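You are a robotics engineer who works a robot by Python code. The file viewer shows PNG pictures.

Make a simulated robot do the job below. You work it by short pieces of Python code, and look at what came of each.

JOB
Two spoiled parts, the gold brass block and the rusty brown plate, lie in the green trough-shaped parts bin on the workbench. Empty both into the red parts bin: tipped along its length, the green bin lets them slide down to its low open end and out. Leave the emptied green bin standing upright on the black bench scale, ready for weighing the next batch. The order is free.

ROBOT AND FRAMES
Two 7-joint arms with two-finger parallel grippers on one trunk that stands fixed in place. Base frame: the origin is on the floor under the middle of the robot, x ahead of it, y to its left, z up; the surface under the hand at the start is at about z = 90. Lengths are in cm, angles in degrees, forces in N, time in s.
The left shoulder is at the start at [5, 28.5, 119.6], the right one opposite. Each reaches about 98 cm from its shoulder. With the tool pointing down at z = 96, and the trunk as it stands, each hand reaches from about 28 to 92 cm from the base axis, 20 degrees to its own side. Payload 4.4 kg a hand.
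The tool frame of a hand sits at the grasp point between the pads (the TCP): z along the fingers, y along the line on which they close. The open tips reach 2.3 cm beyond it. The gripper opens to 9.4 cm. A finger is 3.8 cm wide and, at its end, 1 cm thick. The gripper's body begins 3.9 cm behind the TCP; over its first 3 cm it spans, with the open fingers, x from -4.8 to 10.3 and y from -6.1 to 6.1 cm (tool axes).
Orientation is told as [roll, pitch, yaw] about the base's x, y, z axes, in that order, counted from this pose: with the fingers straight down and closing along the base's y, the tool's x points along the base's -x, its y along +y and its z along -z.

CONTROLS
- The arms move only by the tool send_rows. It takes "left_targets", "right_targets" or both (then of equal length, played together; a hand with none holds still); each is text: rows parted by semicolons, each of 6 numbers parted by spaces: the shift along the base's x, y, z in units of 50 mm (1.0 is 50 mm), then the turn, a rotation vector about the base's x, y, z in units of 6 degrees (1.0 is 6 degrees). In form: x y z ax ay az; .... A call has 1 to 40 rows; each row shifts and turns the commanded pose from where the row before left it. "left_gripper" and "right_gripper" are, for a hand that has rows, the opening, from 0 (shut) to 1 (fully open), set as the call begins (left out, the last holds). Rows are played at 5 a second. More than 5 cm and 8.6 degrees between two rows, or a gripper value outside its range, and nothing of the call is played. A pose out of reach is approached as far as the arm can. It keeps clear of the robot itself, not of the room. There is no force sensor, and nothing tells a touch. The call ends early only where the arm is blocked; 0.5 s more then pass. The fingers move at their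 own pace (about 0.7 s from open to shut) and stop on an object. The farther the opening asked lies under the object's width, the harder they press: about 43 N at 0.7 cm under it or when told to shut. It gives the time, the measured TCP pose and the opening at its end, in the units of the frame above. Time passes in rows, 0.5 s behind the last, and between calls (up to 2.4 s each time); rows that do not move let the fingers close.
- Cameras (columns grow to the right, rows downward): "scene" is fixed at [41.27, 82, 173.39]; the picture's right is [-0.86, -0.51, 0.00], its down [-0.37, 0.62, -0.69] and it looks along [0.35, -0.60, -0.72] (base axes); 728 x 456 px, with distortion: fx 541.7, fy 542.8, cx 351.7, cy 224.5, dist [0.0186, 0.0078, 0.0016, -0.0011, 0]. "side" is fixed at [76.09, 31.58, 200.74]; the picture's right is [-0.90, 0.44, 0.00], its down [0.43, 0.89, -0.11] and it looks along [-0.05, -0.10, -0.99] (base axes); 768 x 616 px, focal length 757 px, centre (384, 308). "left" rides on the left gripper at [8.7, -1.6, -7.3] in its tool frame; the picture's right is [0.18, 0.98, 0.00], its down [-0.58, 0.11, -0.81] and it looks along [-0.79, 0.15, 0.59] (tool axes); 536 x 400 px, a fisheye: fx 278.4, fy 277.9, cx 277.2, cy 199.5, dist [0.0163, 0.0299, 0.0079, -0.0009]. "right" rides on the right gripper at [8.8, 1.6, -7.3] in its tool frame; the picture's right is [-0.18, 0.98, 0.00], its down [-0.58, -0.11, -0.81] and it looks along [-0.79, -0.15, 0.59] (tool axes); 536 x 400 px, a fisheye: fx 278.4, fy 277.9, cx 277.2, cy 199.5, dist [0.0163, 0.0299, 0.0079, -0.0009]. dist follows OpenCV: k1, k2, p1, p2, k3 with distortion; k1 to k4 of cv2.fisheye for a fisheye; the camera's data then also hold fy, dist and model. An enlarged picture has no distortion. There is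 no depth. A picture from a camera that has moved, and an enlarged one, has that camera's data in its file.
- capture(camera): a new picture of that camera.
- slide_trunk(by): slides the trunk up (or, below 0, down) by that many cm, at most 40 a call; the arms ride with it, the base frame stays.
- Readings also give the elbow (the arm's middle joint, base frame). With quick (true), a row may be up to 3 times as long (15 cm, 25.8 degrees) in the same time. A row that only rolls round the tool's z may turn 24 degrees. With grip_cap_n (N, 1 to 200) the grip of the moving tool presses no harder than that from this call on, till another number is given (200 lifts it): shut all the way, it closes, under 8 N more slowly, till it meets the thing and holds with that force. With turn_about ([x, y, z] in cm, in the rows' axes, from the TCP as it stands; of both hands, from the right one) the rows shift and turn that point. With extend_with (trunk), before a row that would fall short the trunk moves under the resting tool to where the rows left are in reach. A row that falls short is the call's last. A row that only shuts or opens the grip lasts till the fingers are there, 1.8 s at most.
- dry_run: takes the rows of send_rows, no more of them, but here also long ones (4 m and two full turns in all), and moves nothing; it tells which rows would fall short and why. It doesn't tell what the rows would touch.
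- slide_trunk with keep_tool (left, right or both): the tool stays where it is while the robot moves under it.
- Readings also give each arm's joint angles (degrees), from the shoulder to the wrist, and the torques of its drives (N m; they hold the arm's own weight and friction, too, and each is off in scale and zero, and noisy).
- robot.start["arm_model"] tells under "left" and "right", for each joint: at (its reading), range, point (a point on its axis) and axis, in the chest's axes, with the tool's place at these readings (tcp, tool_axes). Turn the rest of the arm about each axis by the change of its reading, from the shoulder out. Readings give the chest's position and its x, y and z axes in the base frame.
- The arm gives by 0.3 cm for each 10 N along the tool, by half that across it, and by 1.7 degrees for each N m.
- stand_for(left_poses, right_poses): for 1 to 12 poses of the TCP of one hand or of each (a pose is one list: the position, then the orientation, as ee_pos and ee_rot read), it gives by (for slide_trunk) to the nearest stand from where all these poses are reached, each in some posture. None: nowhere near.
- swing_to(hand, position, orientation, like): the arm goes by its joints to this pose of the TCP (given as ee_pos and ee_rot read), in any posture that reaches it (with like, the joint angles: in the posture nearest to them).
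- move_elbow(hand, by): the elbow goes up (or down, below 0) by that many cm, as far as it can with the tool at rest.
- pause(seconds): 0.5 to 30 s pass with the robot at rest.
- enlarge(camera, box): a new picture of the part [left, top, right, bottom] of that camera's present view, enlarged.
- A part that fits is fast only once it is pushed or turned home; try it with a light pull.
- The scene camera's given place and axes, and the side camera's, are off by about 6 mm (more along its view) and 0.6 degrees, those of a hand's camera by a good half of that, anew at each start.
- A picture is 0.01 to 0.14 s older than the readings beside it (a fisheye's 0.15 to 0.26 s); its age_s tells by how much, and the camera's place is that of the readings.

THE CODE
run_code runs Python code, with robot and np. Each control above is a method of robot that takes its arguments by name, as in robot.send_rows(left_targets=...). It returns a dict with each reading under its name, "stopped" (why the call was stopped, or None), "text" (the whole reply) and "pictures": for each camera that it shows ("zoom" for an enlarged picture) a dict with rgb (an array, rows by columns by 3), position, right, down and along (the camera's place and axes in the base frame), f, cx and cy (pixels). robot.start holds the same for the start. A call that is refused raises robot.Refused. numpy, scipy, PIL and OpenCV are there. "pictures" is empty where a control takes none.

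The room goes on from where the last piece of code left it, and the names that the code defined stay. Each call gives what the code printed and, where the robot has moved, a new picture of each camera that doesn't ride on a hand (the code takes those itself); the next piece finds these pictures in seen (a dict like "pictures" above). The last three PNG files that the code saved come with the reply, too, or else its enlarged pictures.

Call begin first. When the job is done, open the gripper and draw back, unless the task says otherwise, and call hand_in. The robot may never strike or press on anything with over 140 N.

Request:
begin()

```text
The code runs in /workdir/runs/start0.
time_s: 0.0
left_ee_pos: [42.13, 50.74, 126.13]
left_ee_rot: [0.0, 0.0, -0.1]
left_width: 9.38
left_joint angles: [3.7, 112.9, 14.5, 112.7, 118.4, -96.9, 26.7]
left_joint torques: [12.11, 18.48, 8.52, -3.8, 0.04, -0.38, 0.25]
left_elbow: [5.61, 67.09, 136.24]
right_ee_pos: [43.31, -0.04, 131.29]
right_ee_rot: [0.0, -0.1, 0.0]
right_width: 9.41
right_joint angles: [107.8, 14.6, -69.0, 100.9, -66.8, 110.4, -86.1]
right_joint torques: [31.17, 2.22, 8.55, -3.47, -0.06, -0.19, -0.03]
right_elbow: [43.95, -37.32, 132.67]
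trunk travel left (down, up): [-27.5, 28.8]
chest position: [0.11, -0.01, 119.58]
chest axes: [[1.0, 0.0, 0.0], [0.0, 1.0, 0.0], [0.0, 0.0, 1.0]]
at 0 s; pictures: scene, side
```

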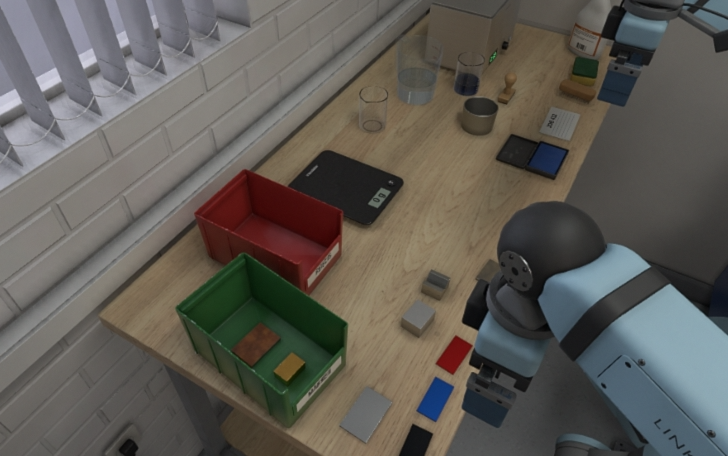

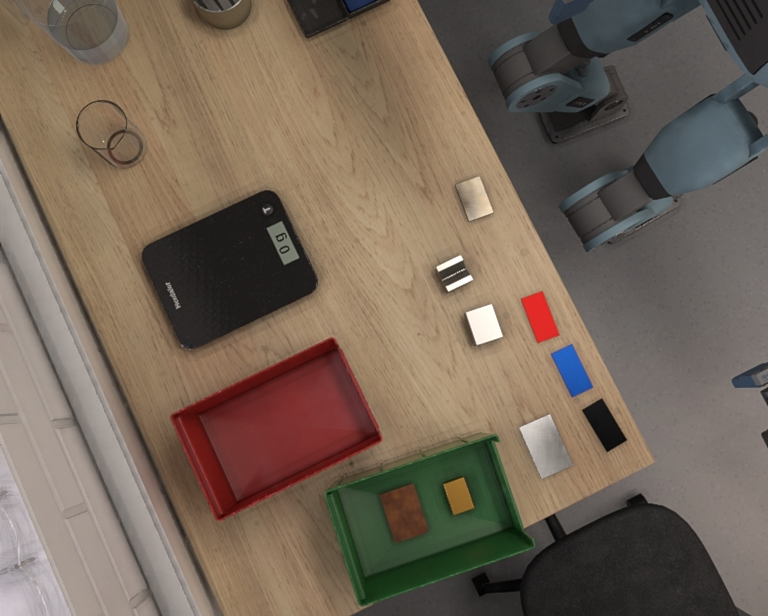

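```python
import cv2, json
from PIL import Image
print(robot.start.keys())
for k,v in robot.start['pictures'].items():
    print(k, {a:b for a,b in v.items() if a!='rgb'})
print(robot.start['arm_model'])
r=robot.enlarge(camera='scene', box=[160,220,380,440])
z1=r['pictures']['zoom']; print({a:b for a,b in z1.items() if a!='rgb'}, z1['rgb'].shape)
r=robot.enlarge(camera='side', box=[310,400,560,616])
z2=r['pictures']['zoom']; print({a:b for a,b in z2.items() if a!='rgb'}, z2['rgb'].shape)
r=robot.enlarge(camera='scene', box=[180,130,420,310])
z3=r['pictures']['zoom']
```

```text
dict_keys(['stopped', 'text', 'time_s', 'left_ee_pos', 'left_ee_rot', 'left_width', 'left_joint angles', 'left_joint torques', 'left_elbow', 'right_ee_pos', 'right_ee_rot', 'right_width', 'right_joint angles', 'right_joint torques', 'right_elbow', 'trunk travel left (down, up)', 'chest position', 'chest axes', 'pictures', 'arm_model'])
scene {'position': array([ 41.27,  82.  , 173.39]), 'right': array([-0.8598, -0.5107,  0.    ]), 'down': array([-0.3674,  0.6185, -0.6946]), 'along': array([ 0.3547, -0.5972, -0.7194]), 'f': 541.7, 'cx': 351.7, 'cy': 224.5, 'fy': 542.8, 'dist': array([ 0.0186,  0.0078,  0.0016, -0.0011,  0.    ]), 'model': 'radial', 'age_s': 0.051}
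right {'position': array([ 34.74,   1.75, 138.54]), 'right': array([ 1.838e-01,  9.830e-01, -5.000e-04]), 'down': array([ 0.582 , -0.1085,  0.8059]), 'along': array([ 0.7921, -0.1484, -0.5921]), 'f': 278.4, 'cx': 277.2, 'cy': 199.5, 'fy': 277.9, 'dist': array([ 0.0163,  0.0299,  0.0079, -0.0009]), 'model': 'fisheye', 'age_s': 0.165}
left {'position': array([ 33.26,  49.21, 133.32]), 'right': array([-0.1839,  0.9829, -0.0019]), 'down': array([0.5809, 0.1101, 0.8064]), 'along': array([ 0.7929,  0.1472, -0.5913]), 'f': 278.4, 'cx': 277.2, 'cy': 199.5, 'fy': 277.9, 'dist': array([ 0.0163,  0.0299,  0.0079, -0.0009]), 'model': 'fisheye', 'age_s': 0.195}
side {'position': array([ 76.09,  31.58, 200.74]), 'right': array([-0.9001,  0.4356,  0.    ]), 'down': array([ 0.4328,  0.8942, -0.1141]), 'along': array([-0.0497, -0.1027, -0.9935]), 'f': 756.7, 'cx': 384.0, 'cy': 308.0, 'age_s': 0.072}
{'left': {'at': [3.73, 112.9, 14.5, 112.71, 118.35, -96.91, 26.69], 'range': [[-66.0, 170.0], [-23.0, 147.0], [-147.0, 147.0], [2.0, 144.0], [-164.0, 164.0], [-115.0, 115.0], [-172.0, 172.0]], 'point': [[5.0, 20.94, 0.0], [5.0, 28.5, 0.0], [4.68, 40.11, 4.89], [5.84, 66.99, 16.9], [17.88, 62.92, 19.38], [42.01, 50.8, 22.65], [42.01, 50.8, 17.15]], 'axis': [[0.0, -1.0, 0.0], [0.9979, 0.0, 0.065], [0.0253, -0.9212, -0.3884], [0.3077, 0.3768, -0.8737], [-0.8871, 0.4455, -0.1203], [-0.4488, -0.8936, 0.0], [0.0, 0.0001, 1.0]], 'slides': [False, False, False, False, False, False, False], 'tcp': [42.01, 50.8, 6.45], 'tool_axes': [[-1.0, -0.0005, 0.0], [-0.0005, 1.0, -0.0001], [0.0, -0.0001, -1.0]]}, 'right': {'at': [107.81, 14.57, -69.01, 100.93, -66.82, 110.44, -86.12], 'range': [[-66.0, 170.0], [-23.0, 147.0], [-147.0, 147.0], [2.0, 144.0], [-164.0, 164.0], [-115.0, 115.0], [-172.0, 172.0]], 'point':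 [[5.0, -20.94, 0.0], [5.0, -28.5, 0.0], [16.61, -31.67, 3.73], [43.93, -37.26, 13.26], [44.98, -25.44, 18.47], [43.27, -0.01, 27.97], [43.27, -0.01, 22.47]], 'axis': [[0.0, -1.0, 0.0], [0.3058, 0.0, -0.9521], [0.9215, -0.2515, 0.296], [-0.3713, -0.3467, 0.8613], [-0.0629, 0.9349, 0.3493], [-0.9977, -0.0671, 0.0], [0.0, 0.0, -1.0]], 'slides': [False, False, False, False, False, False, False], 'tcp': [43.27, -0.01, 11.77], 'tool_axes': [[-1.0, 0.0006, 0.0], [0.0006, 1.0, 0.0], [0.0, 0.0, -1.0]]}}
{'position': array([ 41.27,  82.  , 173.39]), 'right': array([-0.8598, -0.5107,  0.    ]), 'down': array([-0.3674,  0.6185, -0.6946]), 'along': array([ 0.3547, -0.5972, -0.7194]), 'f': 1123.5, 'cx': 532.6, 'cy': 9.5, 'age_s': 0.051} (453, 728, 3)
{'position': array([ 76.09,  31.58, 200.74]), 'right': array([-0.9001,  0.4356,  0.    ]), 'down': array([ 0.4328,  0.8942, -0.1141]), 'along': array([-0.0497, -0.1027, -0.9935]), 'f': 2158.0, 'cx': 238.6, 'cy': -262.4, 'age_s': 0.072} (616, 768, 3)
at 0 s; pictures: 002_zoom.png, 003_zoom.png, 004_zoom.png
```

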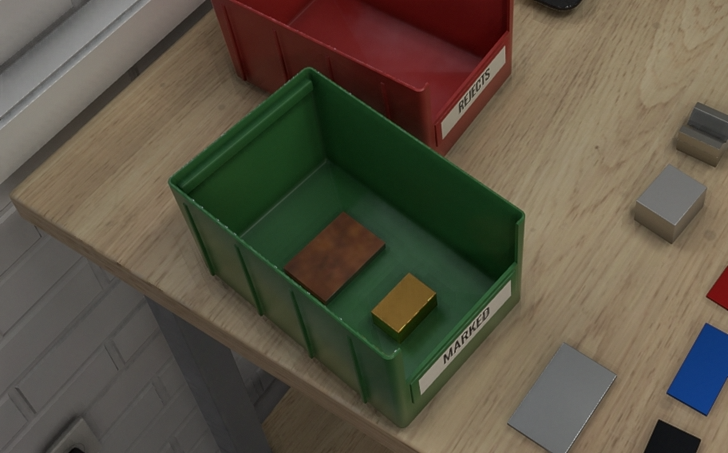

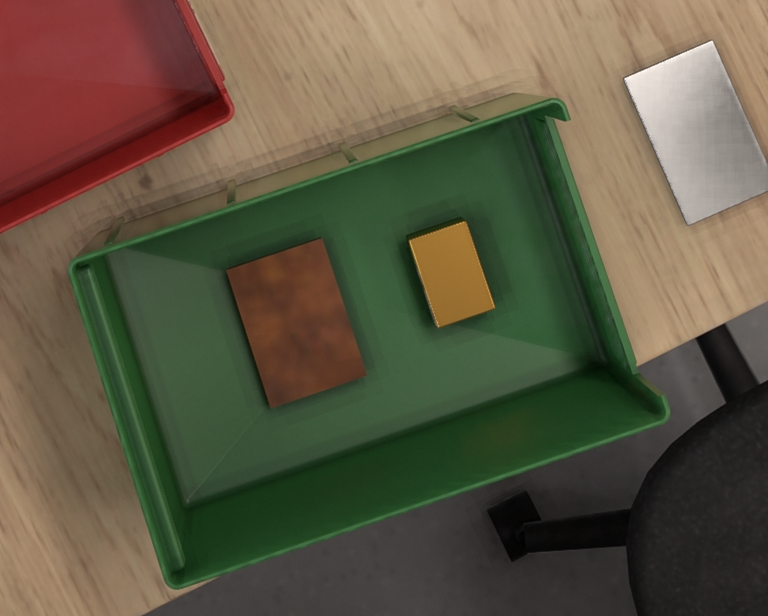

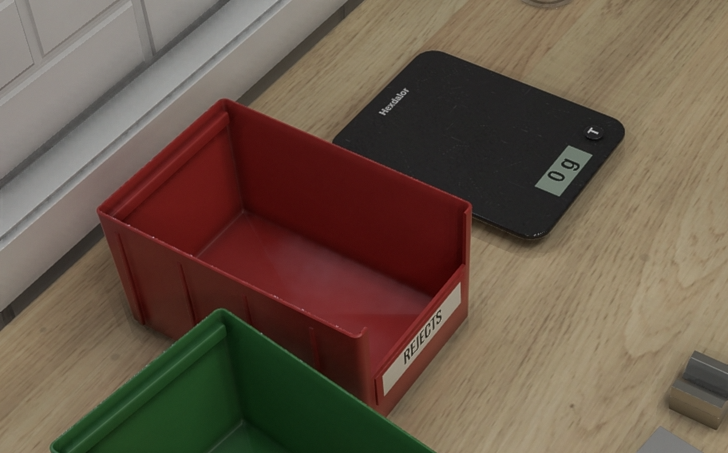

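```python
def ray(p,u,v):
    f=p['f']; fy=p.get('fy',f)
    if 'dist' in p:
        K=np.array([[f,0,p['cx']],[0,fy,p['cy']],[0,0,1.]])
        pt=np.array([[[u,v]]],float)
        if p['model']=='fisheye':
            x,y=cv2.fisheye.undistortPoints(pt,K,np.array(p['dist'],float))[0,0]
        else:
            x,y=cv2.undistortPoints(pt,K,np.array(p['dist'],float))[0,0]
    else:
        x=(u-p['cx'])/f; y=(v-p['cy'])/fy
    d=x*np.array(p['right'])+y*np.array(p['down'])+np.array(p['along'])
    return np.array(p['position'],float), d/np.linalg.norm(d)
def onz(p,u,v,z):
    o,d=ray(p,u,v); return o+d*(z-o[2])/d[2]
def tri(*obs):
    A=np.zeros((3,3)); b=np.zeros(3); rs=[]
    for p,u,v in obs:
        o,d=ray(p,u,v); M=np.eye(3)-np.outer(d,d); A+=M; b+=M@o; rs.append((o,M))
    X=np.linalg.solve(A,b)
    return X.round(2), [round(float(np.linalg.norm(M@(X-o))),2) for o,M in rs]
def proj(p,X):
    X=np.atleast_2d(np.array(X,float))-p['position']
    c=np.stack([X@p['right'],X@p['down'],X@p['along']],1)
    f=p['f']; fy=p.get('fy',f)
    K=np.array([[f,0,p['cx']],[0,fy,p['cy']],[0,0,1.]])
    if 'dist' in p:
        if p['model']=='fisheye':
            return cv2.fisheye.projectPoints(c.reshape(-1,1,3),np.zeros(3),np.zeros(3),K,np.array(p['dist'],float))[0].reshape(-1,2)
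        return cv2.projectPoints(c,np.zeros(3),np.zeros(3),K,np.array(p['dist'],float))[0].reshape(-1,2)
    return np.stack([c[:,0]/c[:,2]*f+p['cx'],c[:,1]/c[:,2]*fy+p['cy']],1)
def save(img,name,s=1):
    im=Image.fromarray(np.ascontiguousarray(img))
    if s!=1: im=im.resize((int(im.width*s),int(im.height*s)),Image.LANCZOS)
    im.save(name)
print('green rim back -y',tri((z1,308,68),(z2,71,266)))
print('green rim back +y',tri((z1,170,182),(z2,172,587)))
print('green rim front -y',tri((z1,524,212),(z2,561,101)))
print('green rim front +y',tri((z1,388,360),(z2,667,417)))
print('plate',tri((z1,344,212),(z2,227,269)),tri((z1,385,245),(z2,322,239)),tri((z1,325,301),(z2,366,376)),tri((z1,284,268),(z2,272,407)))
print('block',tri((z1,410,273),(z2,408,237)),tri((z1,437,293),(z2,466,220)),tri((z1,398,333),(z2,495,308)),tri((z1,372,312),(z2,438,327)))
print('floor',tri((z1,327,160),(z2,108,251)))
print('alu',tri((z1,564,344),(z2,624,77)),tri((z1,616,375),(z2,713,41)),tri((z1,508,423),(z2,689,223)))
r=robot.enlarge(camera='side', box=[130,180,420,540]); z4=r['pictures']['zoom']
save(z4['rgb'],'a.png')
save(robot.start['pictures']['left']['rgb'],'l.png',1.5)
save(robot.start['pictures']['right']['rgb'],'r.png',1.5)
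```

```text
green rim back -y (array([ 88.04,  39.38, 103.8 ]), [0.03, 0.03])
green rim back +y (array([ 89.91,  53.57, 103.7 ]), [0.07, 0.07])
green rim front -y (array([ 65.49,  42.39, 103.99]), [0.03, 0.03])
green rim front +y (array([ 67.43,  56.68, 103.46]), [0.05, 0.05])
plate (array([82.63, 43.77, 92.67]), [0.01, 0.01]) (array([77.81, 44.53, 92.46]), [0.01, 0.01]) (array([78.75, 51.3 , 92.75]), [0.01, 0.01]) (array([83.51, 50.63, 92.72]), [0.01, 0.01])
block (array([74.  , 46.14, 93.62]), [0.04, 0.04]) (array([71.08, 46.61, 93.78]), [0.01, 0.01]) (array([71.71, 50.98, 93.77]), [0.04, 0.04]) (array([74.56, 50.56, 93.72]), [0.0, 0.0])
floor (array([87.35, 40.32, 92.76]), [0.17, 0.17])
alu (array([60.78, 44.14, 91.43]), [0.09, 0.09]) (array([56.  , 44.46, 91.7 ]), [0.09, 0.09]) (array([61.16, 51.9 , 91.66]), [0.1, 0.1])
at 0 s; pictures: a.png, l.png, r.png
```

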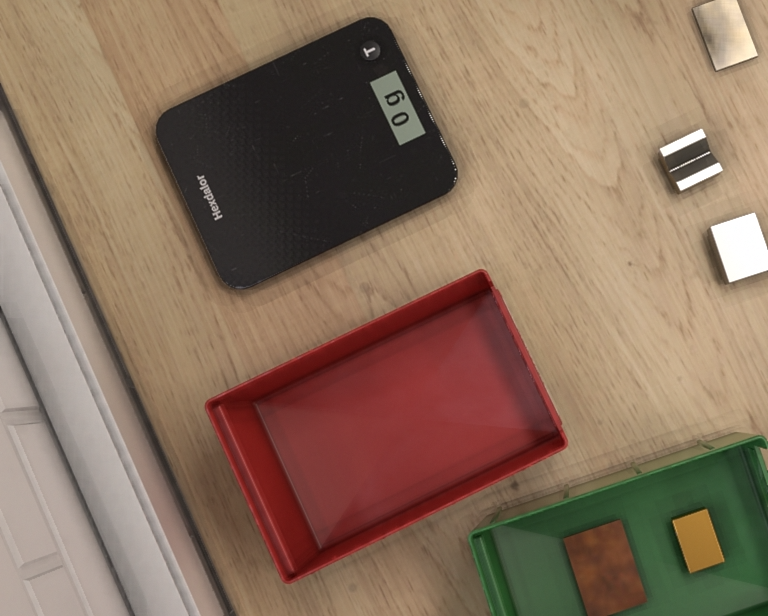

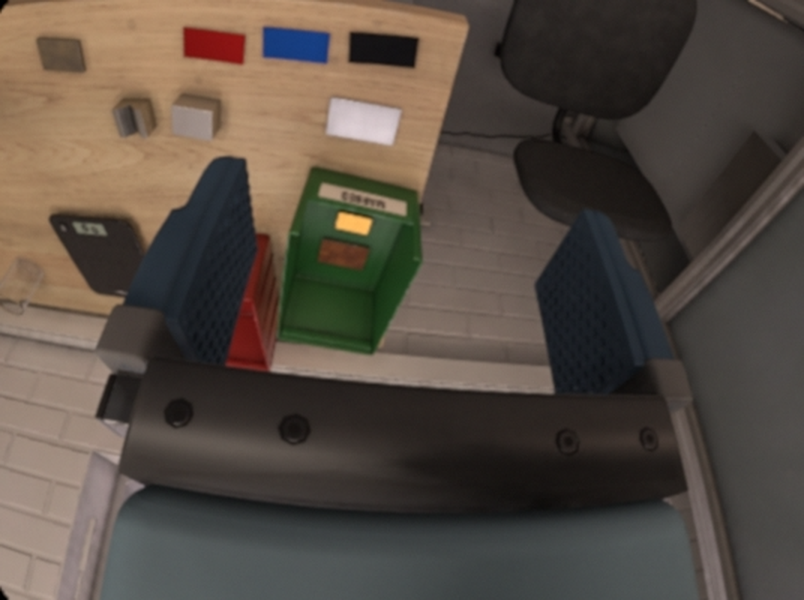

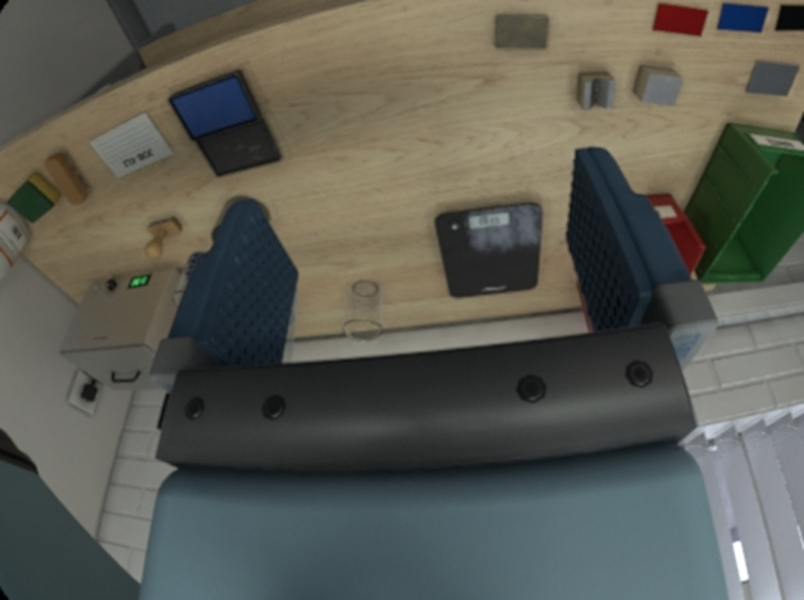

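```python
print('red back -y',tri((z3,223,98),(z4,205,403)))
print('red back +y',tri((z3,97,210),(z4,286,584)))
print('red front -y',tri((z3,471,203),(z4,485,269)))
print('red front +y',tri((z3,358,338),(z4,568,444)))
print('scale T',tri((z3,594,132),(z4,370,50)))
print('scale disp',tri((z3,592,153),(z4,397,71)),tri((z3,559,197),(z4,426,134)),tri((z3,535,186),(z4,400,145)),tri((z3,570,145),(z4,370,82)))
for uv in [(378,10),(463,187),(232,296),(151,120)]:
    print(onz(z4,*uv,93.2).round(1))
r=robot.enlarge(camera='side', box=[450,420,560,570]); a=r['pictures']['zoom']
r=robot.enlarge(camera='scene', box=[260,310,370,435]); b=r['pictures']['zoom']
r=robot.enlarge(camera='left', box=[160,90,310,250]); c=r['pictures']['zoom']
```

```text
red back -y (array([101.54,  22.11, 103.98]), [0.04, 0.04])
red back +y (array([101.51,  36.6 , 104.02]), [0.07, 0.07])
red front -y (array([ 78.68,  22.2 , 104.02]), [0.03, 0.03])
red front +y (array([ 78.71,  36.56, 103.61]), [0.01, 0.01])
scale T (array([79.71,  0.15, 93.58]), [0.02, 0.02])
scale disp (array([78.44,  2.88, 93.82]), [0.01, 0.01]) (array([78.5 ,  8.7 , 93.39]), [0.03, 0.03]) (array([80.86,  8.61, 93.43]), [0.03, 0.03]) (array([80.83,  2.58, 93.41]), [0.07, 0.07])
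[77.7 -2.8 93.2]
[77.6 14.1 93.2]
[98.8 14.  93.2]
[98.9 -2.5 93.2]
at 0 s; pictures: 006_zoom.png, 007_zoom.png, 008_zoom.png
```

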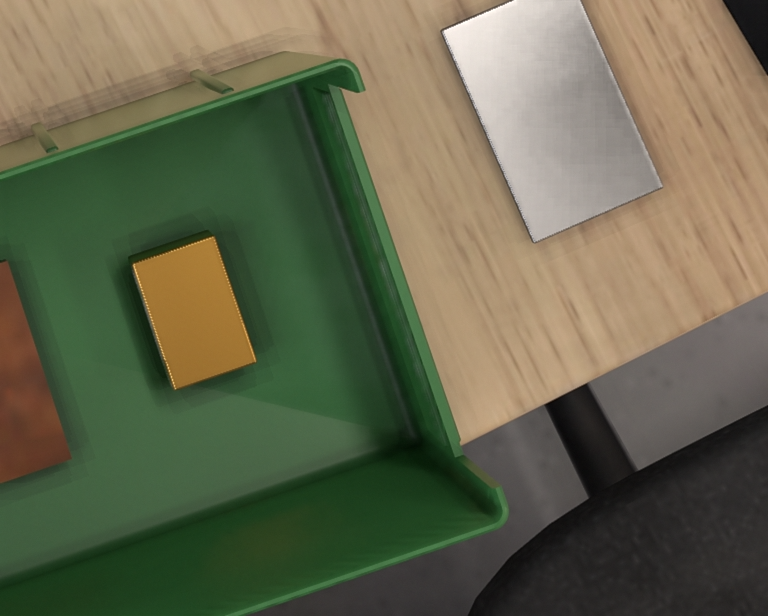

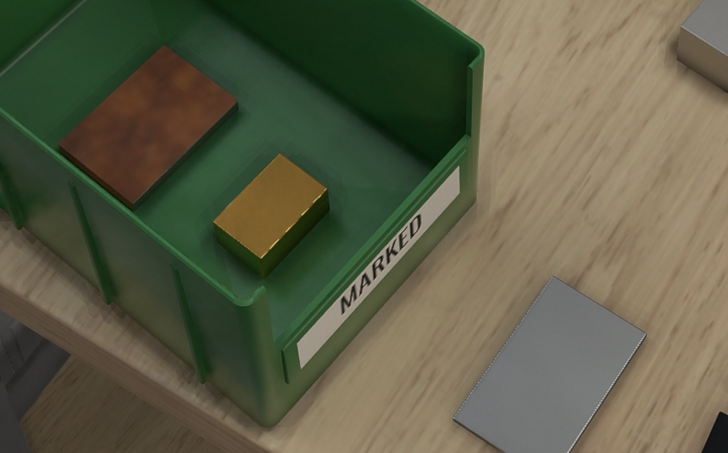

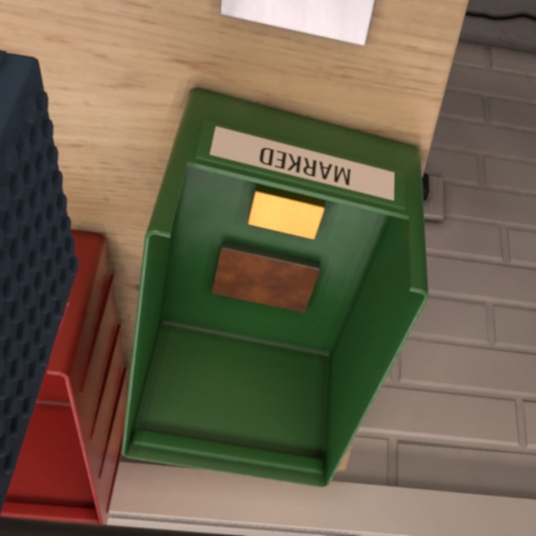

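```python
from scipy.spatial.transform import Rotation as Ro
from scipy.optimize import least_squares
S=robot.start['pictures']
# table back edge, duct
for uv in [(100,318),(430,20),(290,455)]: print('scene table',onz(S['scene'],*uv,91.3).round(1))
for uv in [(0,122),(230,610),(653,462),(420,0)]: print('side table',onz(S['side'],*uv,91.3).round(1))
am=robot.start['arm_model']['left']
q0=np.array(am['at']); P=np.array(am['point']); AX=np.array(am['axis']); AX/=np.linalg.norm(AX,axis=1)[:,None]
RNG=np.array(am['range'])
def fk(q,chest=(0.11,0,119.58)):
    R=np.eye(3); t=np.zeros(3); pts=[]
    for i in range(7):
        pts.append(R@P[i]+t+chest)
        Ri=Ro.from_rotvec(AX[i]*np.radians(q[i]-q0[i])).as_matrix()
        t=R@(P[i]-Ri@P[i])+t; R=R@Ri
    return R@np.array(am['tcp'])+t+chest, R@np.array(am['tool_axes']).T, np.array(pts)
R0=np.diag([-1.,1,-1])
def rpy2R(rpy): return Ro.from_euler('xyz',rpy,degrees=True).as_matrix()@R0
def R2rpy(R): return Ro.from_matrix(R@R0.T).as_euler('xyz',degrees=True)
def ik(p,R,qi,cz=119.58,w=0.002):
    def res(q):
        a,b,_=fk(q,(0.11,0,cz))
        return np.r_[a-p, Ro.from_matrix(b@R.T).as_rotvec()*30, w*(q-qi)]
    s=least_squares(res,np.clip(qi,RNG[:,0]+2.1,RNG[:,1]-2.1),bounds=(RNG[:,0]+2,RNG[:,1]-2))
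    return s.x, np.linalg.norm(s.fun[:6])
print(fk(q0)[0], np.linalg.norm(P[3]-P[1]), np.linalg.norm(P[5]-P[3]))
def Rz(a): return Ro.from_euler('z',a,degrees=True).as_matrix()
def Ry(a): return Ro.from_euler('y',a,degrees=True).as_matrix()
def Rx(a): return Ro.from_euler('x',a,degrees=True).as_matrix()
path=[([65,42,120],Rz(172.4)@R0),([71.2,41.6,100],Rz(172.4)@R0),([71.2,41.6,117],Rz(172.4)@R0),([80,22,117],Rz(180)@R0)]
for th in range(15,136,15): path.append(([80+min(th,90)/90*6,22,117-th/135*4],Ry(-th)@Rz(180)@R0))
for th in range(120,-1,-30): path.append(([80+min(th,90)/90*6,22,117-th/135*4],Ry(-th)@Rz(180)@R0))
path+=[([75,15,118],Rz(135)@R0),([82.3,11.4,118],Rz(90)@R0),([82.3,11.4,102],Rz(90)@R0)]
for qi in [np.array([40,60,14,80,-62,97,15.]),np.array([40,60,14,80,118,-97,-166.])]:
    q=qi; print()
    for p,R in path:
        q,e=ik(np.array(p,float),R,q); print(np.round(p,1),R2rpy(R).round(0),q.round(0),round(e,2),fk(q)[2][3].round(0))
```

```text
scene table [108.7  56.9  91.3]
scene table [107.4 -80.   91.3]
scene table [65.3 59.4 91.3]
side table [110.2 -30.   91.3]
side table [108.3  49.   91.3]
side table [45.8 56.8 91.3]
side table [ 45.  -20.   91.3]
[ 42.12  50.8  126.03] 42.04516262306521 40.04307056158406

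[ 65  42 120] [  0.   0. 172.] [ 91.  51. -67.  84. -92. 113.  25.] 0.0 [ 33.  60. 121.]
[ 71.2  41.6 100. ] [  0.   0. 172.] [  77.   47.  -73.   75. -101.   95.   19.] 0.0 [ 35.  58. 113.]
[ 71.2  41.6 117. ] [  0.   0. 172.] [ 90.  45. -70.  72. -96. 109.  19.] 0.0 [ 36.  57. 120.]
[ 80  22 117] [  0.   0. 180.] [  93.   18.  -73.   49. -100.  106.   30.] 0.0 [ 46.  40. 123.]
[ 81.   22.  116.6] [  0.  15. 180.] [  92.   23.  -73.   60. -107.   94.   34.] 0.0 [ 45.  43. 121.]
[ 82.   22.  116.1] [  0.  30. 180.] [  89.   27.  -73.   69. -116.   82.   40.] 0.0 [ 43.  46. 120.]
[ 83.   22.  115.7] [  0.  45. 180.] [  87.   30.  -74.   76. -128.   71.   46.] 0.0 [ 42.  48. 118.]
[ 84.   22.  115.2] [ -0.  60. 180.] [  83.   32.  -74.   80. -144.   61.   55.] 0.0 [ 42.  49. 116.]
[ 85.   22.  114.8] [ -0.  75. 180.] [  85.   34.  -83.   82. -162.   51.   73.] 0.0 [ 41.  50. 117.]
solution.py:74: UserWarning: Gimbal lock detected. Setting third angle to zero since it is not possible to uniquely determine all angles.
[ 86.   22.  114.3] [-180.   90.    0.] [ 119.   15. -145.   79. -162.   47.  130.] 4.55 [ 42.  38. 138.]
[ 86.   22.  113.9] [-180.   75.    0.] [ 116.   10. -145.   76. -162.   60.  135.] 9.88 [ 43.  35. 137.]
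[ 86.   22.  113.4] [180.  60.   0.] [ 113.    6. -145.   72. -162.   74.  140.] 14.66 [ 44.  32. 135.]
[ 86.  22. 113.] [180.  45.   0.] [ 109.    2. -145.   67. -162.   87.  147.] 18.89 [ 45.  29. 132.]
[ 86.   22.  113.4] [180.  60.   0.] [ 113.    6. -145.   72. -162.   74.  140.] 14.66 [ 44.  32. 135.]
[ 86.   22.  114.3] [-180.   90.    0.] [ 119.   15. -145.   79. -162.   47.  130.] 4.55 [ 42.  38. 138.]
[ 84.   22.  115.2] [ -0.  60. 180.] [ 125.   18. -145.   80. -123.   29.   95.] 0.0 [ 39.  41. 141.]
[ 82.   22.  116.1] [  0.  30. 180.] [ 116.   23. -123.   69.  -80.   57.   43.] 0.0 [ 41.  44. 136.]
[ 80.  22. 117.] [  0.   0. 180.] [ 111.   16. -116.   49.  -62.   89.   27.] 0.0 [ 44.  39. 133.]
[ 75  15 118] [  0.   0. 135.] [ 112.   17. -111.   61.  -65.   89.   -5.] 0.0 [ 43.  39. 134.]
[ 82.3  11.4 118. ] [ 0.  0. 90.] [ 105.    1. -109.   29.  -67.   95.  -64.] 0.0 [ 46.  27. 130.]
[ 82.3  11.4 102. ] [ 0.  0. 90.] [  96.    4. -111.   37.  -70.   82.  -60.] 0.0 [ 47.  30. 123.]

[ 65  42 120] [  0.   0. 172.] [  91.   51.  -67.   84.   88. -113. -155.] 0.0 [ 33.  60. 121.]
[ 71.2  41.6 100. ] [  0.   0. 172.] [  77.   47.  -73.   75.   79.  -95. -161.] 0.0 [ 35.  58. 113.]
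[ 71.2  41.6 117. ] [  0.   0. 172.] [  90.   45.  -70.   72.   84. -109. -161.] 0.0 [ 36.  57. 120.]
[ 80  22 117] [  0.   0. 180.] [  93.   18.  -73.   49.   80. -106. -150.] 0.0 [ 46.  40. 123.]
[ 81.   22.  116.6] [  0.  15. 180.] [  92.   23.  -73.   60.   73.  -94. -146.] 0.0 [ 45.  43. 121.]
[ 82.   22.  116.1] [  0.  30. 180.] [  89.   27.  -73.   69.   64.  -82. -140.] 0.0 [ 43.  46. 120.]
[ 83.   22.  115.7] [  0.  45. 180.] [  87.   30.  -74.   76.   52.  -71. -134.] 0.0 [ 42.  48. 118.]
[ 84.   22.  115.2] [ -0.  60. 180.] [  83.   32.  -74.   80.   36.  -61. -125.] 0.0 [ 42.  49. 116.]
[ 85.   22.  114.8] [ -0.  75. 180.] [  78.   33.  -72.   82.   16.  -53. -115.] 0.0 [ 41.  49. 113.]
[ 86.   22.  114.3] [-180.   90.    0.] [  72.   31.  -69.   80.   -9.  -46. -102.] 0.0 [ 40.  49. 109.]
[ 86.   22.  113.9] [-180.   75.    0.] [ 67.  30. -66.  78. -37. -43. -84.] 0.0 [ 40.  48. 106.]
[ 86.   22.  113.4] [180.  60.   0.] [ 67.  28. -70.  72. -63. -48. -61.] 0.0 [ 40.  46. 105.]
[ 86.  22. 113.] [180.  45.   0.] [ 68.  25. -75.  63. -81. -59. -44.] 0.0 [ 41.  44. 105.]
[ 86.   22.  113.4] [180.  60.   0.] [ 69.  29. -74.  72. -61. -50. -59.] 0.0 [ 41.  47. 107.]
[ 86.   22.  114.3] [-180.   90.    0.] [ 81.  33. -84.  80.  -7. -47. -90.] 0.0 [ 41.  50. 114.]
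[ 84.   22.  115.2] [ -0.  60. 180.] [  88.   33.  -82.   80.   39.  -58. -121.] 0.0 [ 41.  50. 119.]
[ 82.   22.  116.1] [  0.  30. 180.] [  91.   27.  -77.   69.   66.  -81. -140.] 0.0 [ 43.  46. 121.]
[ 80.  22. 117.] [  0.   0. 180.] [  94.   18.  -74.   49.   81. -105. -150.] 0.0 [ 46.  40. 123.]
[ 75  15 118] [  0.   0. 135.] [  96.   21.  -80.   69.   90. -102. -170.] 4.59 [ 45.  42. 124.]
[ 82.3  11.4 118. ] [ 0.  0. 90.] [ 121.   16. -125.   88.   90.  -56. -170.] 25.32 [ 41.  38. 139.]
[ 82.3  11.4 102. ] [ 0.  0. 90.] [ 117.    7. -145.   87.   85.  -33. -170.] 21.37 [ 43.  33. 137.]
at 0 s; pictures: none, as the robot has not moved
```

```python
import warnings; warnings.filterwarnings('ignore')
path=[([68,43,120],Rz(172.4)@R0),([76.8,40.9,100.5],Rz(172.4)@R0),([76.8,40.9,117],Rz(172.4)@R0),([79,30,117],Rz(135)@R0),([80.5,22,117],Rz(90)@R0)]
for th in range(15,136,15): path.append(([80.5,22+14*th/120,117-th/135*4],Rx(-th)@Rz(90)@R0))
for th in range(120,-1,-30): path.append(([80.5,22+14*th/120,117-th/135*4],Rx(-th)@Rz(90)@R0))
path+=[([82.3,6,117],Rz(90)@R0),([82.3,6,102.5],Rz(90)@R0)]
q=np.array([105,45,-90,80,-70,95,20.])
for i,(p,R) in enumerate(path):
    q,e=ik(np.array(p,float),R,q); print(np.round(p,1),R2rpy(R).round(0),q.round(0),round(e,2),fk(q)[2][3].round(0),fk(q)[2][5].round(0))
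    if i==0: q1=q.copy()
for s in np.linspace(0,1,9):
    q=q0+(q1-q0)*s; p,R,pts=fk(q); print(s,p.round(0),R[:,2].round(2),pts[3].round(0),pts[5].round(0))
print(robot.stand_for(left_poses=[[76.8,40.9,100.5,0,0,172.4],[82.3,6,102.5,0,0,90],[82.3,6,110,0,0,90]])['text'])
```

```text
[ 68  43 120] [  0.   0. 172.] [108.  50. -96.  77. -80. 101.  20.] 0.0 [ 32.  59. 128.] [ 68.  43. 136.]
[ 76.8  40.9 100.5] [  0.   0. 172.] [ 92.  39. -99.  61. -85.  84.  14.] 0.0 [ 39.  53. 121.] [ 77.  41. 117.]
[ 76.8  40.9 117. ] [  0.   0. 172.] [104.  37. -97.  57. -82.  98.  12.] 0.0 [ 39.  52. 128.] [ 77.  41. 133.]
[ 79  30 117] [  0.   0. 135.] [103.  27. -95.  53. -82.  97. -19.] 0.0 [ 43.  46. 128.] [ 79.  30. 133.]
[ 80.5  22.  117. ] [ 0.  0. 90.] [102.  18. -93.  47. -82.  98. -61.] 0.0 [ 45.  39. 128.] [ 81.  22. 133.]
[ 80.5  23.8 116.6] [-0. 15. 90.] [ 98.  23. -87.  48. -75.  93. -63.] 0.0 [ 44.  43. 125.] [ 81.  28. 132.]
[ 80.5  25.5 116.1] [-0. 30. 90.] [ 94.  27. -80.  49. -67.  89. -66.] 0.0 [ 43.  46. 123.] [ 81.  34. 130.]
[ 80.5  27.2 115.7] [-0. 45. 90.] [ 89.  30. -73.  48. -59.  87. -70.] 0.0 [ 42.  48. 120.] [ 81.  39. 127.]
[ 80.5  29.  115.2] [-0. 60. 90.] [ 84.  32. -66.  47. -50.  85. -75.] 0.0 [ 42.  49. 116.] [ 81.  43. 123.]
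[ 80.5  30.8 114.8] [-0. 75. 90.] [ 78.  32. -59.  44. -41.  86. -79.] 0.0 [ 41.  49. 113.] [ 81.  46. 119.]
[ 80.5  32.5 114.3] [-90.  90.   0.] [ 74.  31. -52.  41. -32.  87. -83.] 0.0 [ 41.  49. 110.] [ 81.  49. 114.]
[ 80.5  34.2 113.9] [-180.   75.  -90.] [ 69.  29. -45.  37. -23.  90. -85.] 0.0 [ 41.  48. 108.] [ 81.  50. 110.]
[ 80.5  36.  113.4] [-180.   60.  -90.] [ 66.  26. -39.  33. -14.  92. -87.] 0.0 [ 41.  46. 106.] [ 81.  50. 105.]
[ 80.5  37.8 113. ] [-180.   45.  -90.] [ 64.  23. -32.  30.  -6.  95. -87.] 0.0 [ 41.  44. 104.] [ 81.  49. 102.]
[ 80.5  36.  113.4] [-180.   60.  -90.] [ 66.  26. -39.  33. -15.  92. -87.] 0.0 [ 41.  46. 106.] [ 81.  50. 105.]
[ 80.5  32.5 114.3] [-90.  90.   0.] [ 73.  31. -51.  41. -32.  87. -83.] 0.0 [ 41.  49. 110.] [ 81.  49. 114.]
[ 80.5  29.  115.2] [-0. 60. 90.] [ 83.  32. -65.  47. -51.  86. -74.] 0.0 [ 42.  49. 116.] [ 81.  43. 123.]
[ 80.5  25.5 116.1] [-0. 30. 90.] [ 93.  27. -78.  49. -69.  90. -66.] 0.0 [ 43.  46. 122.] [ 81.  34. 130.]
[ 80.5  22.  117. ] [ 0.  0. 90.] [101.  18. -91.  47. -84.  98. -61.] 0.0 [ 45.  39. 127.] [ 81.  22. 133.]
[ 82.3   6.  117. ] [ 0.  0. 90.] [100.  -7. -91.  19. -84.  99. -64.] 0.0 [ 46.  21. 127.] [ 82.   6. 133.]
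[ 82.3   6.  102.5] [ 0.  0. 90.] [ 90.  -2. -94.  29. -87.  88. -59.] 0.0 [ 47.  25. 120.] [ 82.   6. 119.]
0.0 [ 42.  51. 126.] [ 0. -0. -1.] [  6.  67. 136.] [ 42.  51. 142.]
0.125 [ 50.  60. 126.] [ 0.55  0.1  -0.83] [  4.  69. 131.] [ 41.  59. 140.]
0.25 [ 57.  67. 128.] [ 0.88  0.2  -0.43] [  4.  70. 125.] [ 42.  64. 135.]
0.375 [ 62.  68. 131.] [0.99 0.12 0.01] [  7.  70. 120.] [ 46.  66. 131.]
0.5 [ 66.  61. 132.] [ 0.93 -0.21  0.29] [ 12.  70. 117.] [ 50.  65. 128.]
0.625 [ 68.  50. 130.] [ 0.72 -0.65  0.24] [ 18.  68. 116.] [ 56.  61. 126.]
0.75 [ 68.  41. 125.] [ 0.42 -0.89 -0.18] [ 24.  66. 118.] [ 61.  55. 128.]
0.875 [ 68.  38. 119.] [ 0.16 -0.66 -0.74] [ 29.  63. 122.] [ 65.  49. 131.]
1.0 [ 68.  43. 120.] [ 0. -0. -1.] [ 32.  59. 128.] [ 68.  43. 136.]
by: None
at 0 s; pictures: scene, side
```

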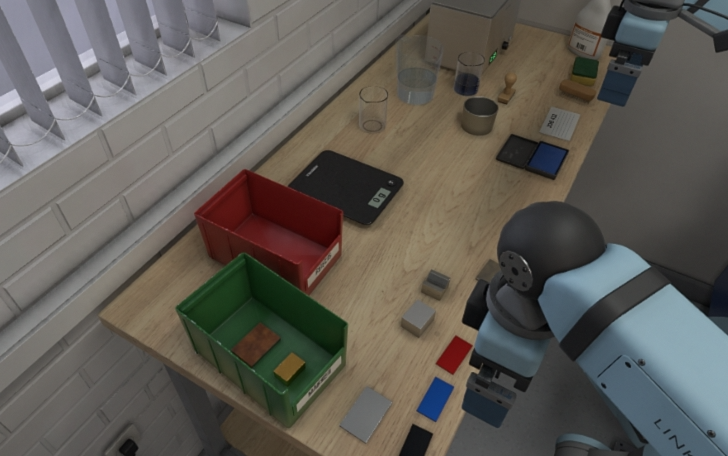

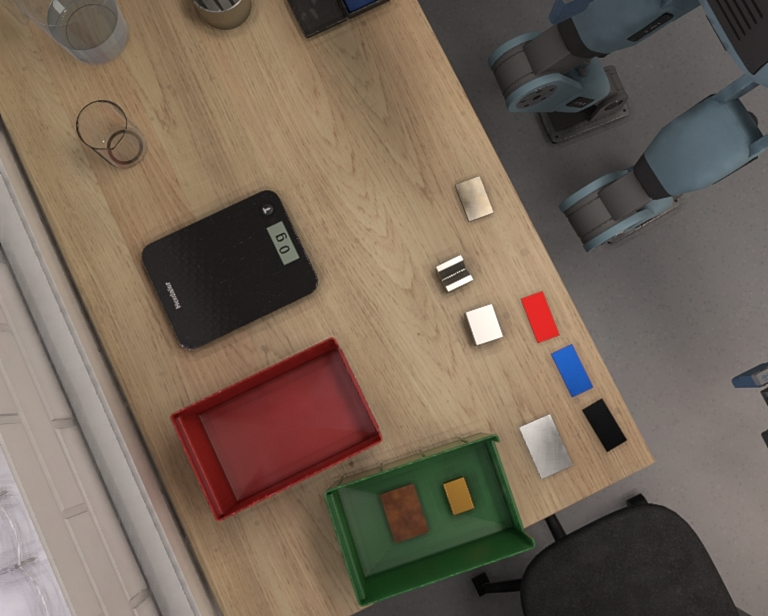

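```python
def sf(*poses): 
    r=robot.stand_for(left_poses=[list(map(float,p)) for p in poses]); return r['text']
print('grasp',sf([76.8,40.9,100.5,0,0,172.4]))
for x in [83,82.3,81.5,80.5,79.5]:
    print(x,[ (y,sf([x,y,102.5,0,0,90])) for y in (6,8,11.5)])
for x in [82,81,80,79]:
    print('pour',x,sf([x,36,113.4,180,60,-90]))
for x in [85,86,87]: print(x, sf([x,28.5,102.5,0,0,90]))
```

```text
grasp by: 0.0
83 [(6, 'by: None'), (8, 'by: None'), (11.5, 'by: None')]
82.3 [(6, 'by: None'), (8, 'by: None'), (11.5, 'by: None')]
81.5 [(6, 'by: None'), (8, 'by: None'), (11.5, 'by: None')]
80.5 [(6, 'by: None'), (8, 'by: None'), (11.5, 'by: 0.0')]
79.5 [(6, 'by: 0.0'), (8, 'by: 0.0'), (11.5, 'by: 0.0')]
pour 82 by: None
pour 81 by: None
pour 80 by: None
pour 79 by: -10.0
85 by: None
86 by: None
87 by: None
at 0 s; pictures: scene, side
```

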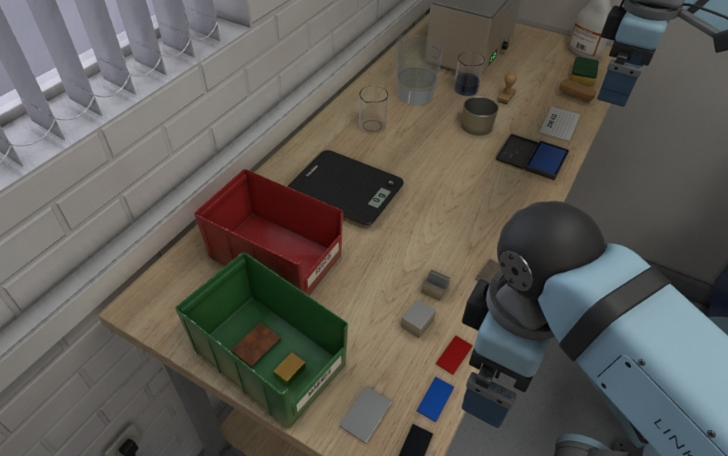

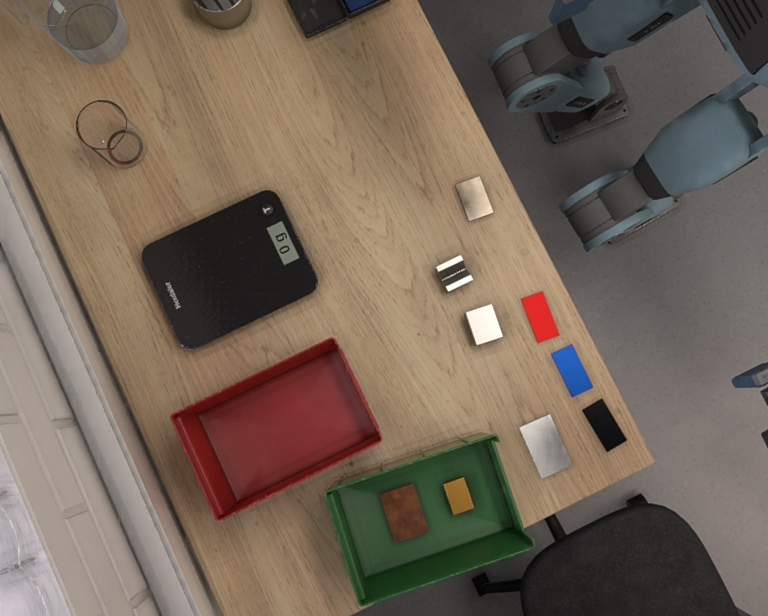

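```python
state=dict(robot.start)
def pose(h='left',st=None):
    st=st or state
    return np.array(st[h+'_ee_pos'],float), rpy2R(st[h+'_ee_rot'])
def mkrows(p0,Ra,wps,step=2.0,astep=4.0):
    rows=[]
    for p,R in wps:
        p=np.array(p,float); d=p-p0; rv=Ro.from_matrix(R@Ra.T).as_rotvec(degrees=True)
        n=max(1,int(np.ceil(max(np.linalg.norm(d)/step,np.linalg.norm(rv)/astep)-1e-6)))
        rows+=[np.r_[d/n/5,rv/n/6]]*n; p0,Ra=p,R
    return rows
def txt(rows): return '; '.join(' '.join('%.5f'%x for x in r) for r in rows)
p,R=pose()
for tgt in [(82.3,6,102.5),(83.5,6,102.5),(85,6,102.5),(85,28.5,102.5),(87,28.5,102.5),(89,28.5,102.5)]:
    rows=mkrows(p,R,[((70,tgt[1],110),Rz(-45)@R0),(tgt,Rz(-90)@R0)],step=10,astep=20)
    print(tgt,robot.dry_run(left_targets=txt(rows))['text'])
```

```text
(82.3, 6, 102.5) left hand would fall short: row 5, 6, 7, 8, 9 (row 5: joint 1, 2 at its end (1 is at the shoulder); short by 5.7 cm and 5.0 degrees; another posture of the arm reaches the last pose; with extend_with the robot looks for a place from which the rows are in reach)
(83.5, 6, 102.5) left hand would fall short: row 5, 6, 7, 8, 9 (row 5: joint 1, 2 at its end (1 is at the shoulder); short by 5.7 cm and 5.0 degrees; another posture of the arm reaches the last pose; with extend_with the robot looks for a place from which the rows are in reach)
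(85, 6, 102.5) left hand would fall short: row 5, 6, 7, 8, 9 (row 5: joint 1, 2 at its end (1 is at the shoulder); short by 5.7 cm and 5.0 degrees; no clear posture reaches the last pose from here; it does with the tool turned by [0.0, -30.0, 0.0] degrees about the base axes; with extend_with the robot looks for a place from which the rows are in reach)
(85, 28.5, 102.5) left hand would fall short: row 5, 6, 7 (row 5: joint 1, 2 at its end (1 is at the shoulder); short by 3.9 cm and 11.0 degrees; another posture of the arm reaches the last pose; with extend_with the robot looks for a place from which the rows are in reach)
(87, 28.5, 102.5) left hand would fall short: row 5, 6, 7 (row 5: joint 1, 2 at its end (1 is at the shoulder); short by 4.6 cm and 11.0 degrees; another posture of the arm reaches the last pose; with extend_with the robot looks for a place from which the rows are in reach)
(89, 28.5, 102.5) left hand would fall short: row 5, 6, 7 (row 5: joint 1, 2 at its end (1 is at the shoulder); short by 5.2 cm and 12.0 degrees; no clear posture reaches the last pose from here; it does with the tool turned by [0.0, -30.0, 0.0] degrees about the base axes; with extend_with the robot looks for a place from which the rows are in reach)
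at 0 s; pictures: scene, side
```

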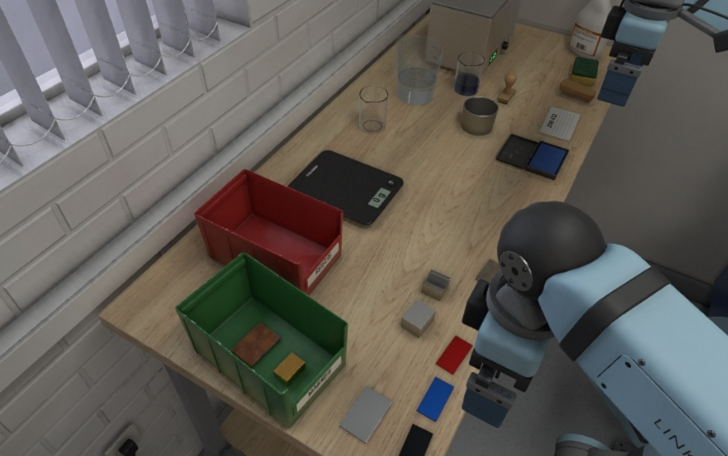

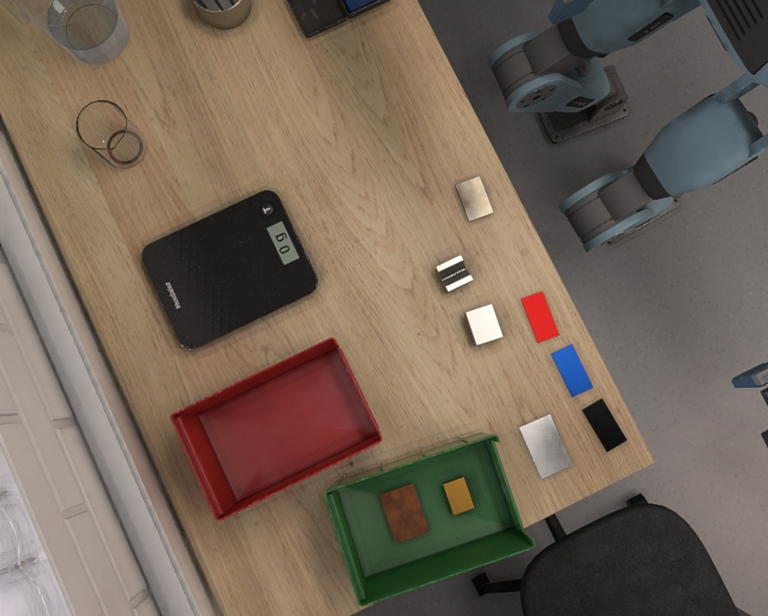

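```python
def upd(r):
    for k,v in r.items():
        if k.startswith(('left_','right_','chest','time')): state[k]=v
    print('stopped:',r['stopped'],'t',r.get('time_s'),'L',r.get('left_ee_pos'),r.get('left_ee_rot'),'w',r.get('left_width'),'q',r.get('left_joint angles'),'elb',r.get('left_elbow'),'chest',r.get('chest position'))
    return r
qm=np.array([65,70,-50,100,15,5,23.])
pm,Rm,pts=fk(qm); print(pm,R2rpy(Rm),pts[3])
q1,e=ik(np.array([64,44,123.]),Rz(172.4)@R0,np.array([108,50,-96,80,-80,101,20.])); print(q1,e)
for a,b in [(q0,qm),(qm,q1)]:
    for s in np.linspace(0,1,5):
        p,R,pts=fk(a+(b-a)*s); print(s,p.round(0),pts[3].round(0),pts[5].round(0))
r=upd(robot.swing_to(hand='left',position=pm.tolist(),orientation=R2rpy(Rm).tolist(),like=qm.tolist()))
print(r['text'])
```

```text
[ 68.25917555  44.44172826 131.13710959] [ 115.01569485  -39.31647853 -137.62150702] [ 19.97817839  67.44107055 114.07122932]
[111.5871216   54.36448974 -94.72584813  83.22591362 -78.88986366
 104.17784676  22.11564663] 6.623262744734332e-05
0.0 [ 42.  51. 126.] [  6.  67. 136.] [ 42.  51. 142.]
0.25 [ 51.  60. 124.] [  4.  70. 129.] [ 42.  59. 138.]
0.5 [ 59.  63. 125.] [  6.  70. 121.] [ 44.  61. 132.]
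0.75 [ 65.  58. 128.] [ 12.  70. 116.] [ 49.  59. 127.]
1.0 [ 68.  44. 131.] [ 20.  67. 114.] [ 55.  52. 126.]
0.0 [ 68.  44. 131.] [ 20.  67. 114.] [ 55.  52. 126.]
0.25 [ 67.  37. 131.] [ 23.  66. 116.] [ 58.  50. 128.]
0.5 [ 65.  33. 127.] [ 26.  65. 120.] [ 61.  48. 131.]
0.75 [ 65.  35. 122.] [ 28.  63. 124.] [ 63.  46. 134.]
1.0 [ 64.  44. 123.] [ 29.  61. 129.] [ 64.  44. 139.]
Traceback (most recent call last):
  File "code8", line 13, in <module>
    r=upd(robot.swing_to(hand='left',position=pm.tolist(),orientation=R2rpy(Rm).tolist(),like=qm.tolist()))
          ~~~~~~~~~~~~~~^^^^^^^^^^^^^^^^^^^^^^^^^^^^^^^^^^^^^^^^^^^^^^^^^^^^^^^^^^^^^^^^^^^^^^^^^^^^^^^^^^
Refused: it found no way there; nothing moved
at 0 s; pictures: scene, side
```

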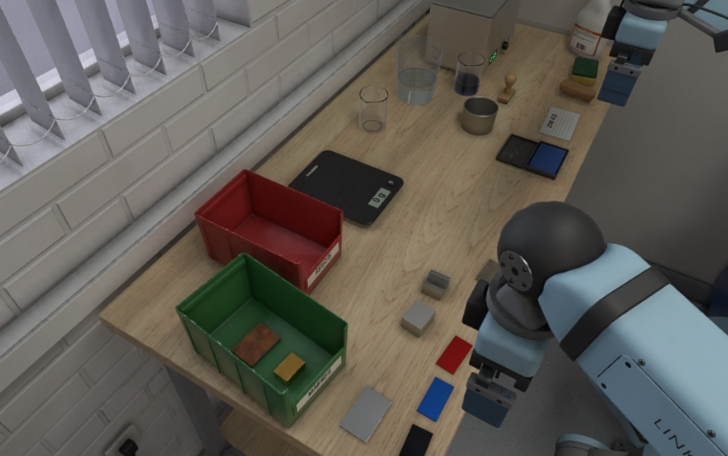

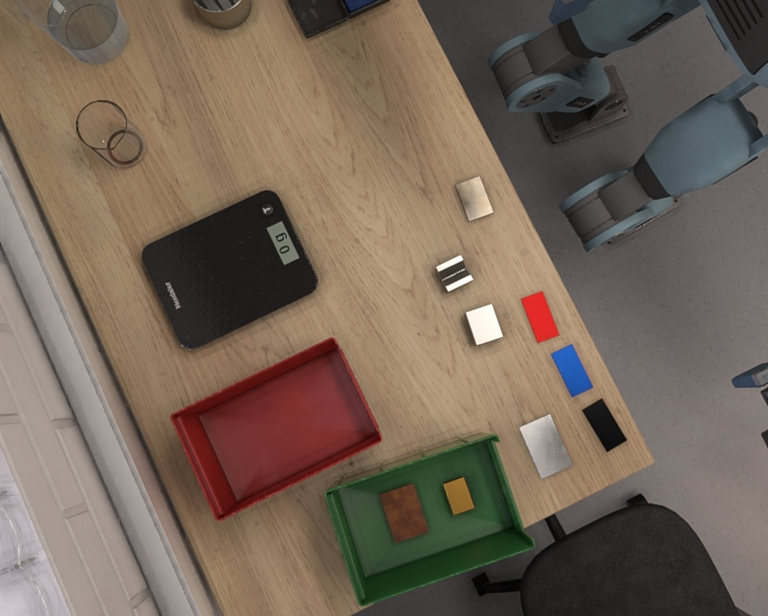

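```python
def swingq(q):
    p,R,_=fk(q,tuple(state['chest position']))
    try:
        return upd(robot.swing_to(hand='left',position=p.tolist(),orientation=R2rpy(R).tolist(),like=[float(x) for x in q]))
    except robot.Refused as e:
        print('refused',np.round(q),e); return None
r=swingq(q1)
if r is None:
    qa=np.array([45,80,-30,105,70,-45,25.])
    print(fk(qa)[0],fk(qa)[2][3])
    r=swingq(qa)
```

```text
stopped: None t 5.6 L [63.98, 43.96, 123.09] [0.0, 0.0, 172.2] w 9.38 q [114.1, 54.0, -98.6, 82.9, -77.3, 102.7, 21.6] elb [28.91, 61.44, 130.2] chest [0.12, -0.01, 119.53]
at 6 s; pictures: scene, side
```

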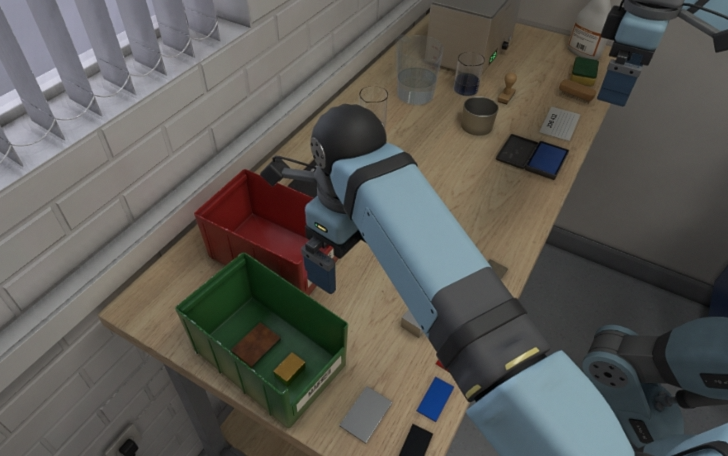

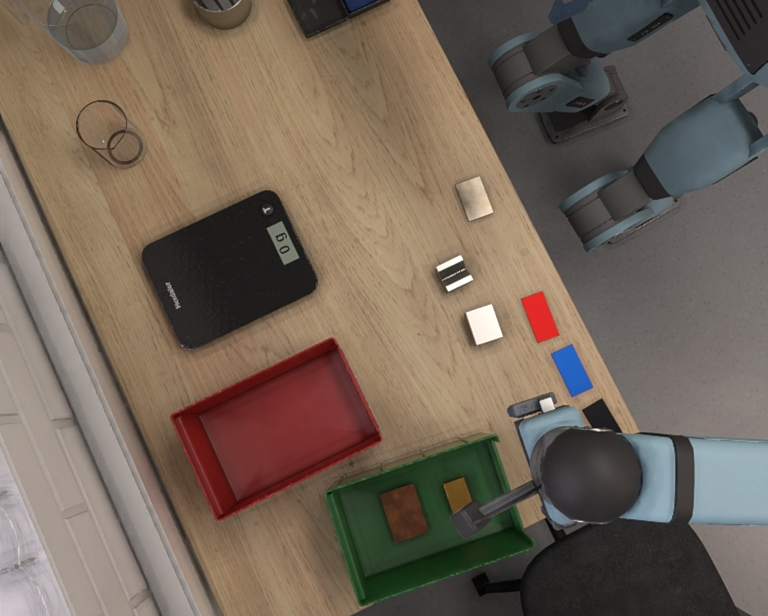

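```python
cmd={'left':pose('left'),'right':pose('right')}
def go(wps,h='left',step=2.0,astep=4.0,grip=None,dry=False,hold=0,**kw):
    p,R=pose(h)
    rows=mkrows(p,R,wps,step,astep)+[np.zeros(6)]*hold
    if dry:
        t=robot.dry_run(**{h+'_targets':txt(rows)})['text']; print(len(rows),t); return
    for i in range(0,len(rows),40):
        a={h+'_targets':txt(rows[i:i+40])}
        if grip is not None: a[h+'_gripper']=grip
        r=robot.send_rows(**a,**kw); upd(r)
        if h=='right': print('R',r['right_ee_pos'],r['right_ee_rot'],r['right_joint angles'],r['right_elbow'])
        if r['stopped']: print(r['text']); break
    return r
def cap(c): return robot.capture(camera=c)['pictures'][c]
def zoom(c,b): return robot.enlarge(camera=c,box=b)['pictures']['zoom']
Rg=Rz(172.4)@R0
r=go([((82,47,116),Rg)],hold=1); print(r['text'])
h1=cap('left'); save(h1['rgb'],'h1.png',1.8)
r=go([((82,35,116),Rg)],hold=1)
h2=cap('left'); save(h2['rgb'],'h2.png',1.8)
```

```text
stopped: None t 8.3 L [81.87, 46.99, 116.1] [0.1, 0.1, 172.2] w 9.38 q [102.0, 28.0, -100.2, 30.5, -80.7, 96.9, -5.6] elb [41.92, 46.28, 126.86] chest [0.08, -0.0, 119.56]
time_s: 8.3
left_ee_pos: [81.87, 46.99, 116.1]
left_ee_rot: [0.1, 0.1, 172.2]
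left_width: 9.38
left_joint angles: [102.0, 28.0, -100.2, 30.5, -80.7, 96.9, -5.6]
left_joint torques: [35.96, -3.16, 4.76, -0.96, -0.1, -0.54, 0.26]
left_elbow: [41.92, 46.28, 126.86]
right_ee_pos: [43.28, -0.02, 131.31]
right_ee_rot: [0.0, -0.1, 0.0]
right_width: 9.41
right_joint angles: [107.7, 14.5, -68.9, 100.9, -66.9, 110.6, -86.1]
right_joint torques: [29.73, 2.9, 8.22, -4.17, -0.06, -0.27, 0.05]
right_elbow: [44.11, -37.2, 132.84]
left joints allow a turn about the tool's z of: [160.0, -180.0]
trunk travel left (down, up): [-27.5, 28.8]
chest position: [0.08, -0.0, 119.56]
chest axes: [[1.0, -0.0001, 0.0003], [0.0001, 1.0, -0.0002], [-0.0003, 0.0002, 1.0]]
stopped: None t 10.4 L [82.16, 34.86, 115.67] [0.1, -0.1, 172.8] w 9.38 q [102.1, 24.0, -98.8, 40.1, -80.0, 96.0, 8.6] elb [43.35, 43.76, 127.16] chest [0.11, -0.03, 119.55]
at 10 s; pictures: scene, side, h1.png, h2.png
```

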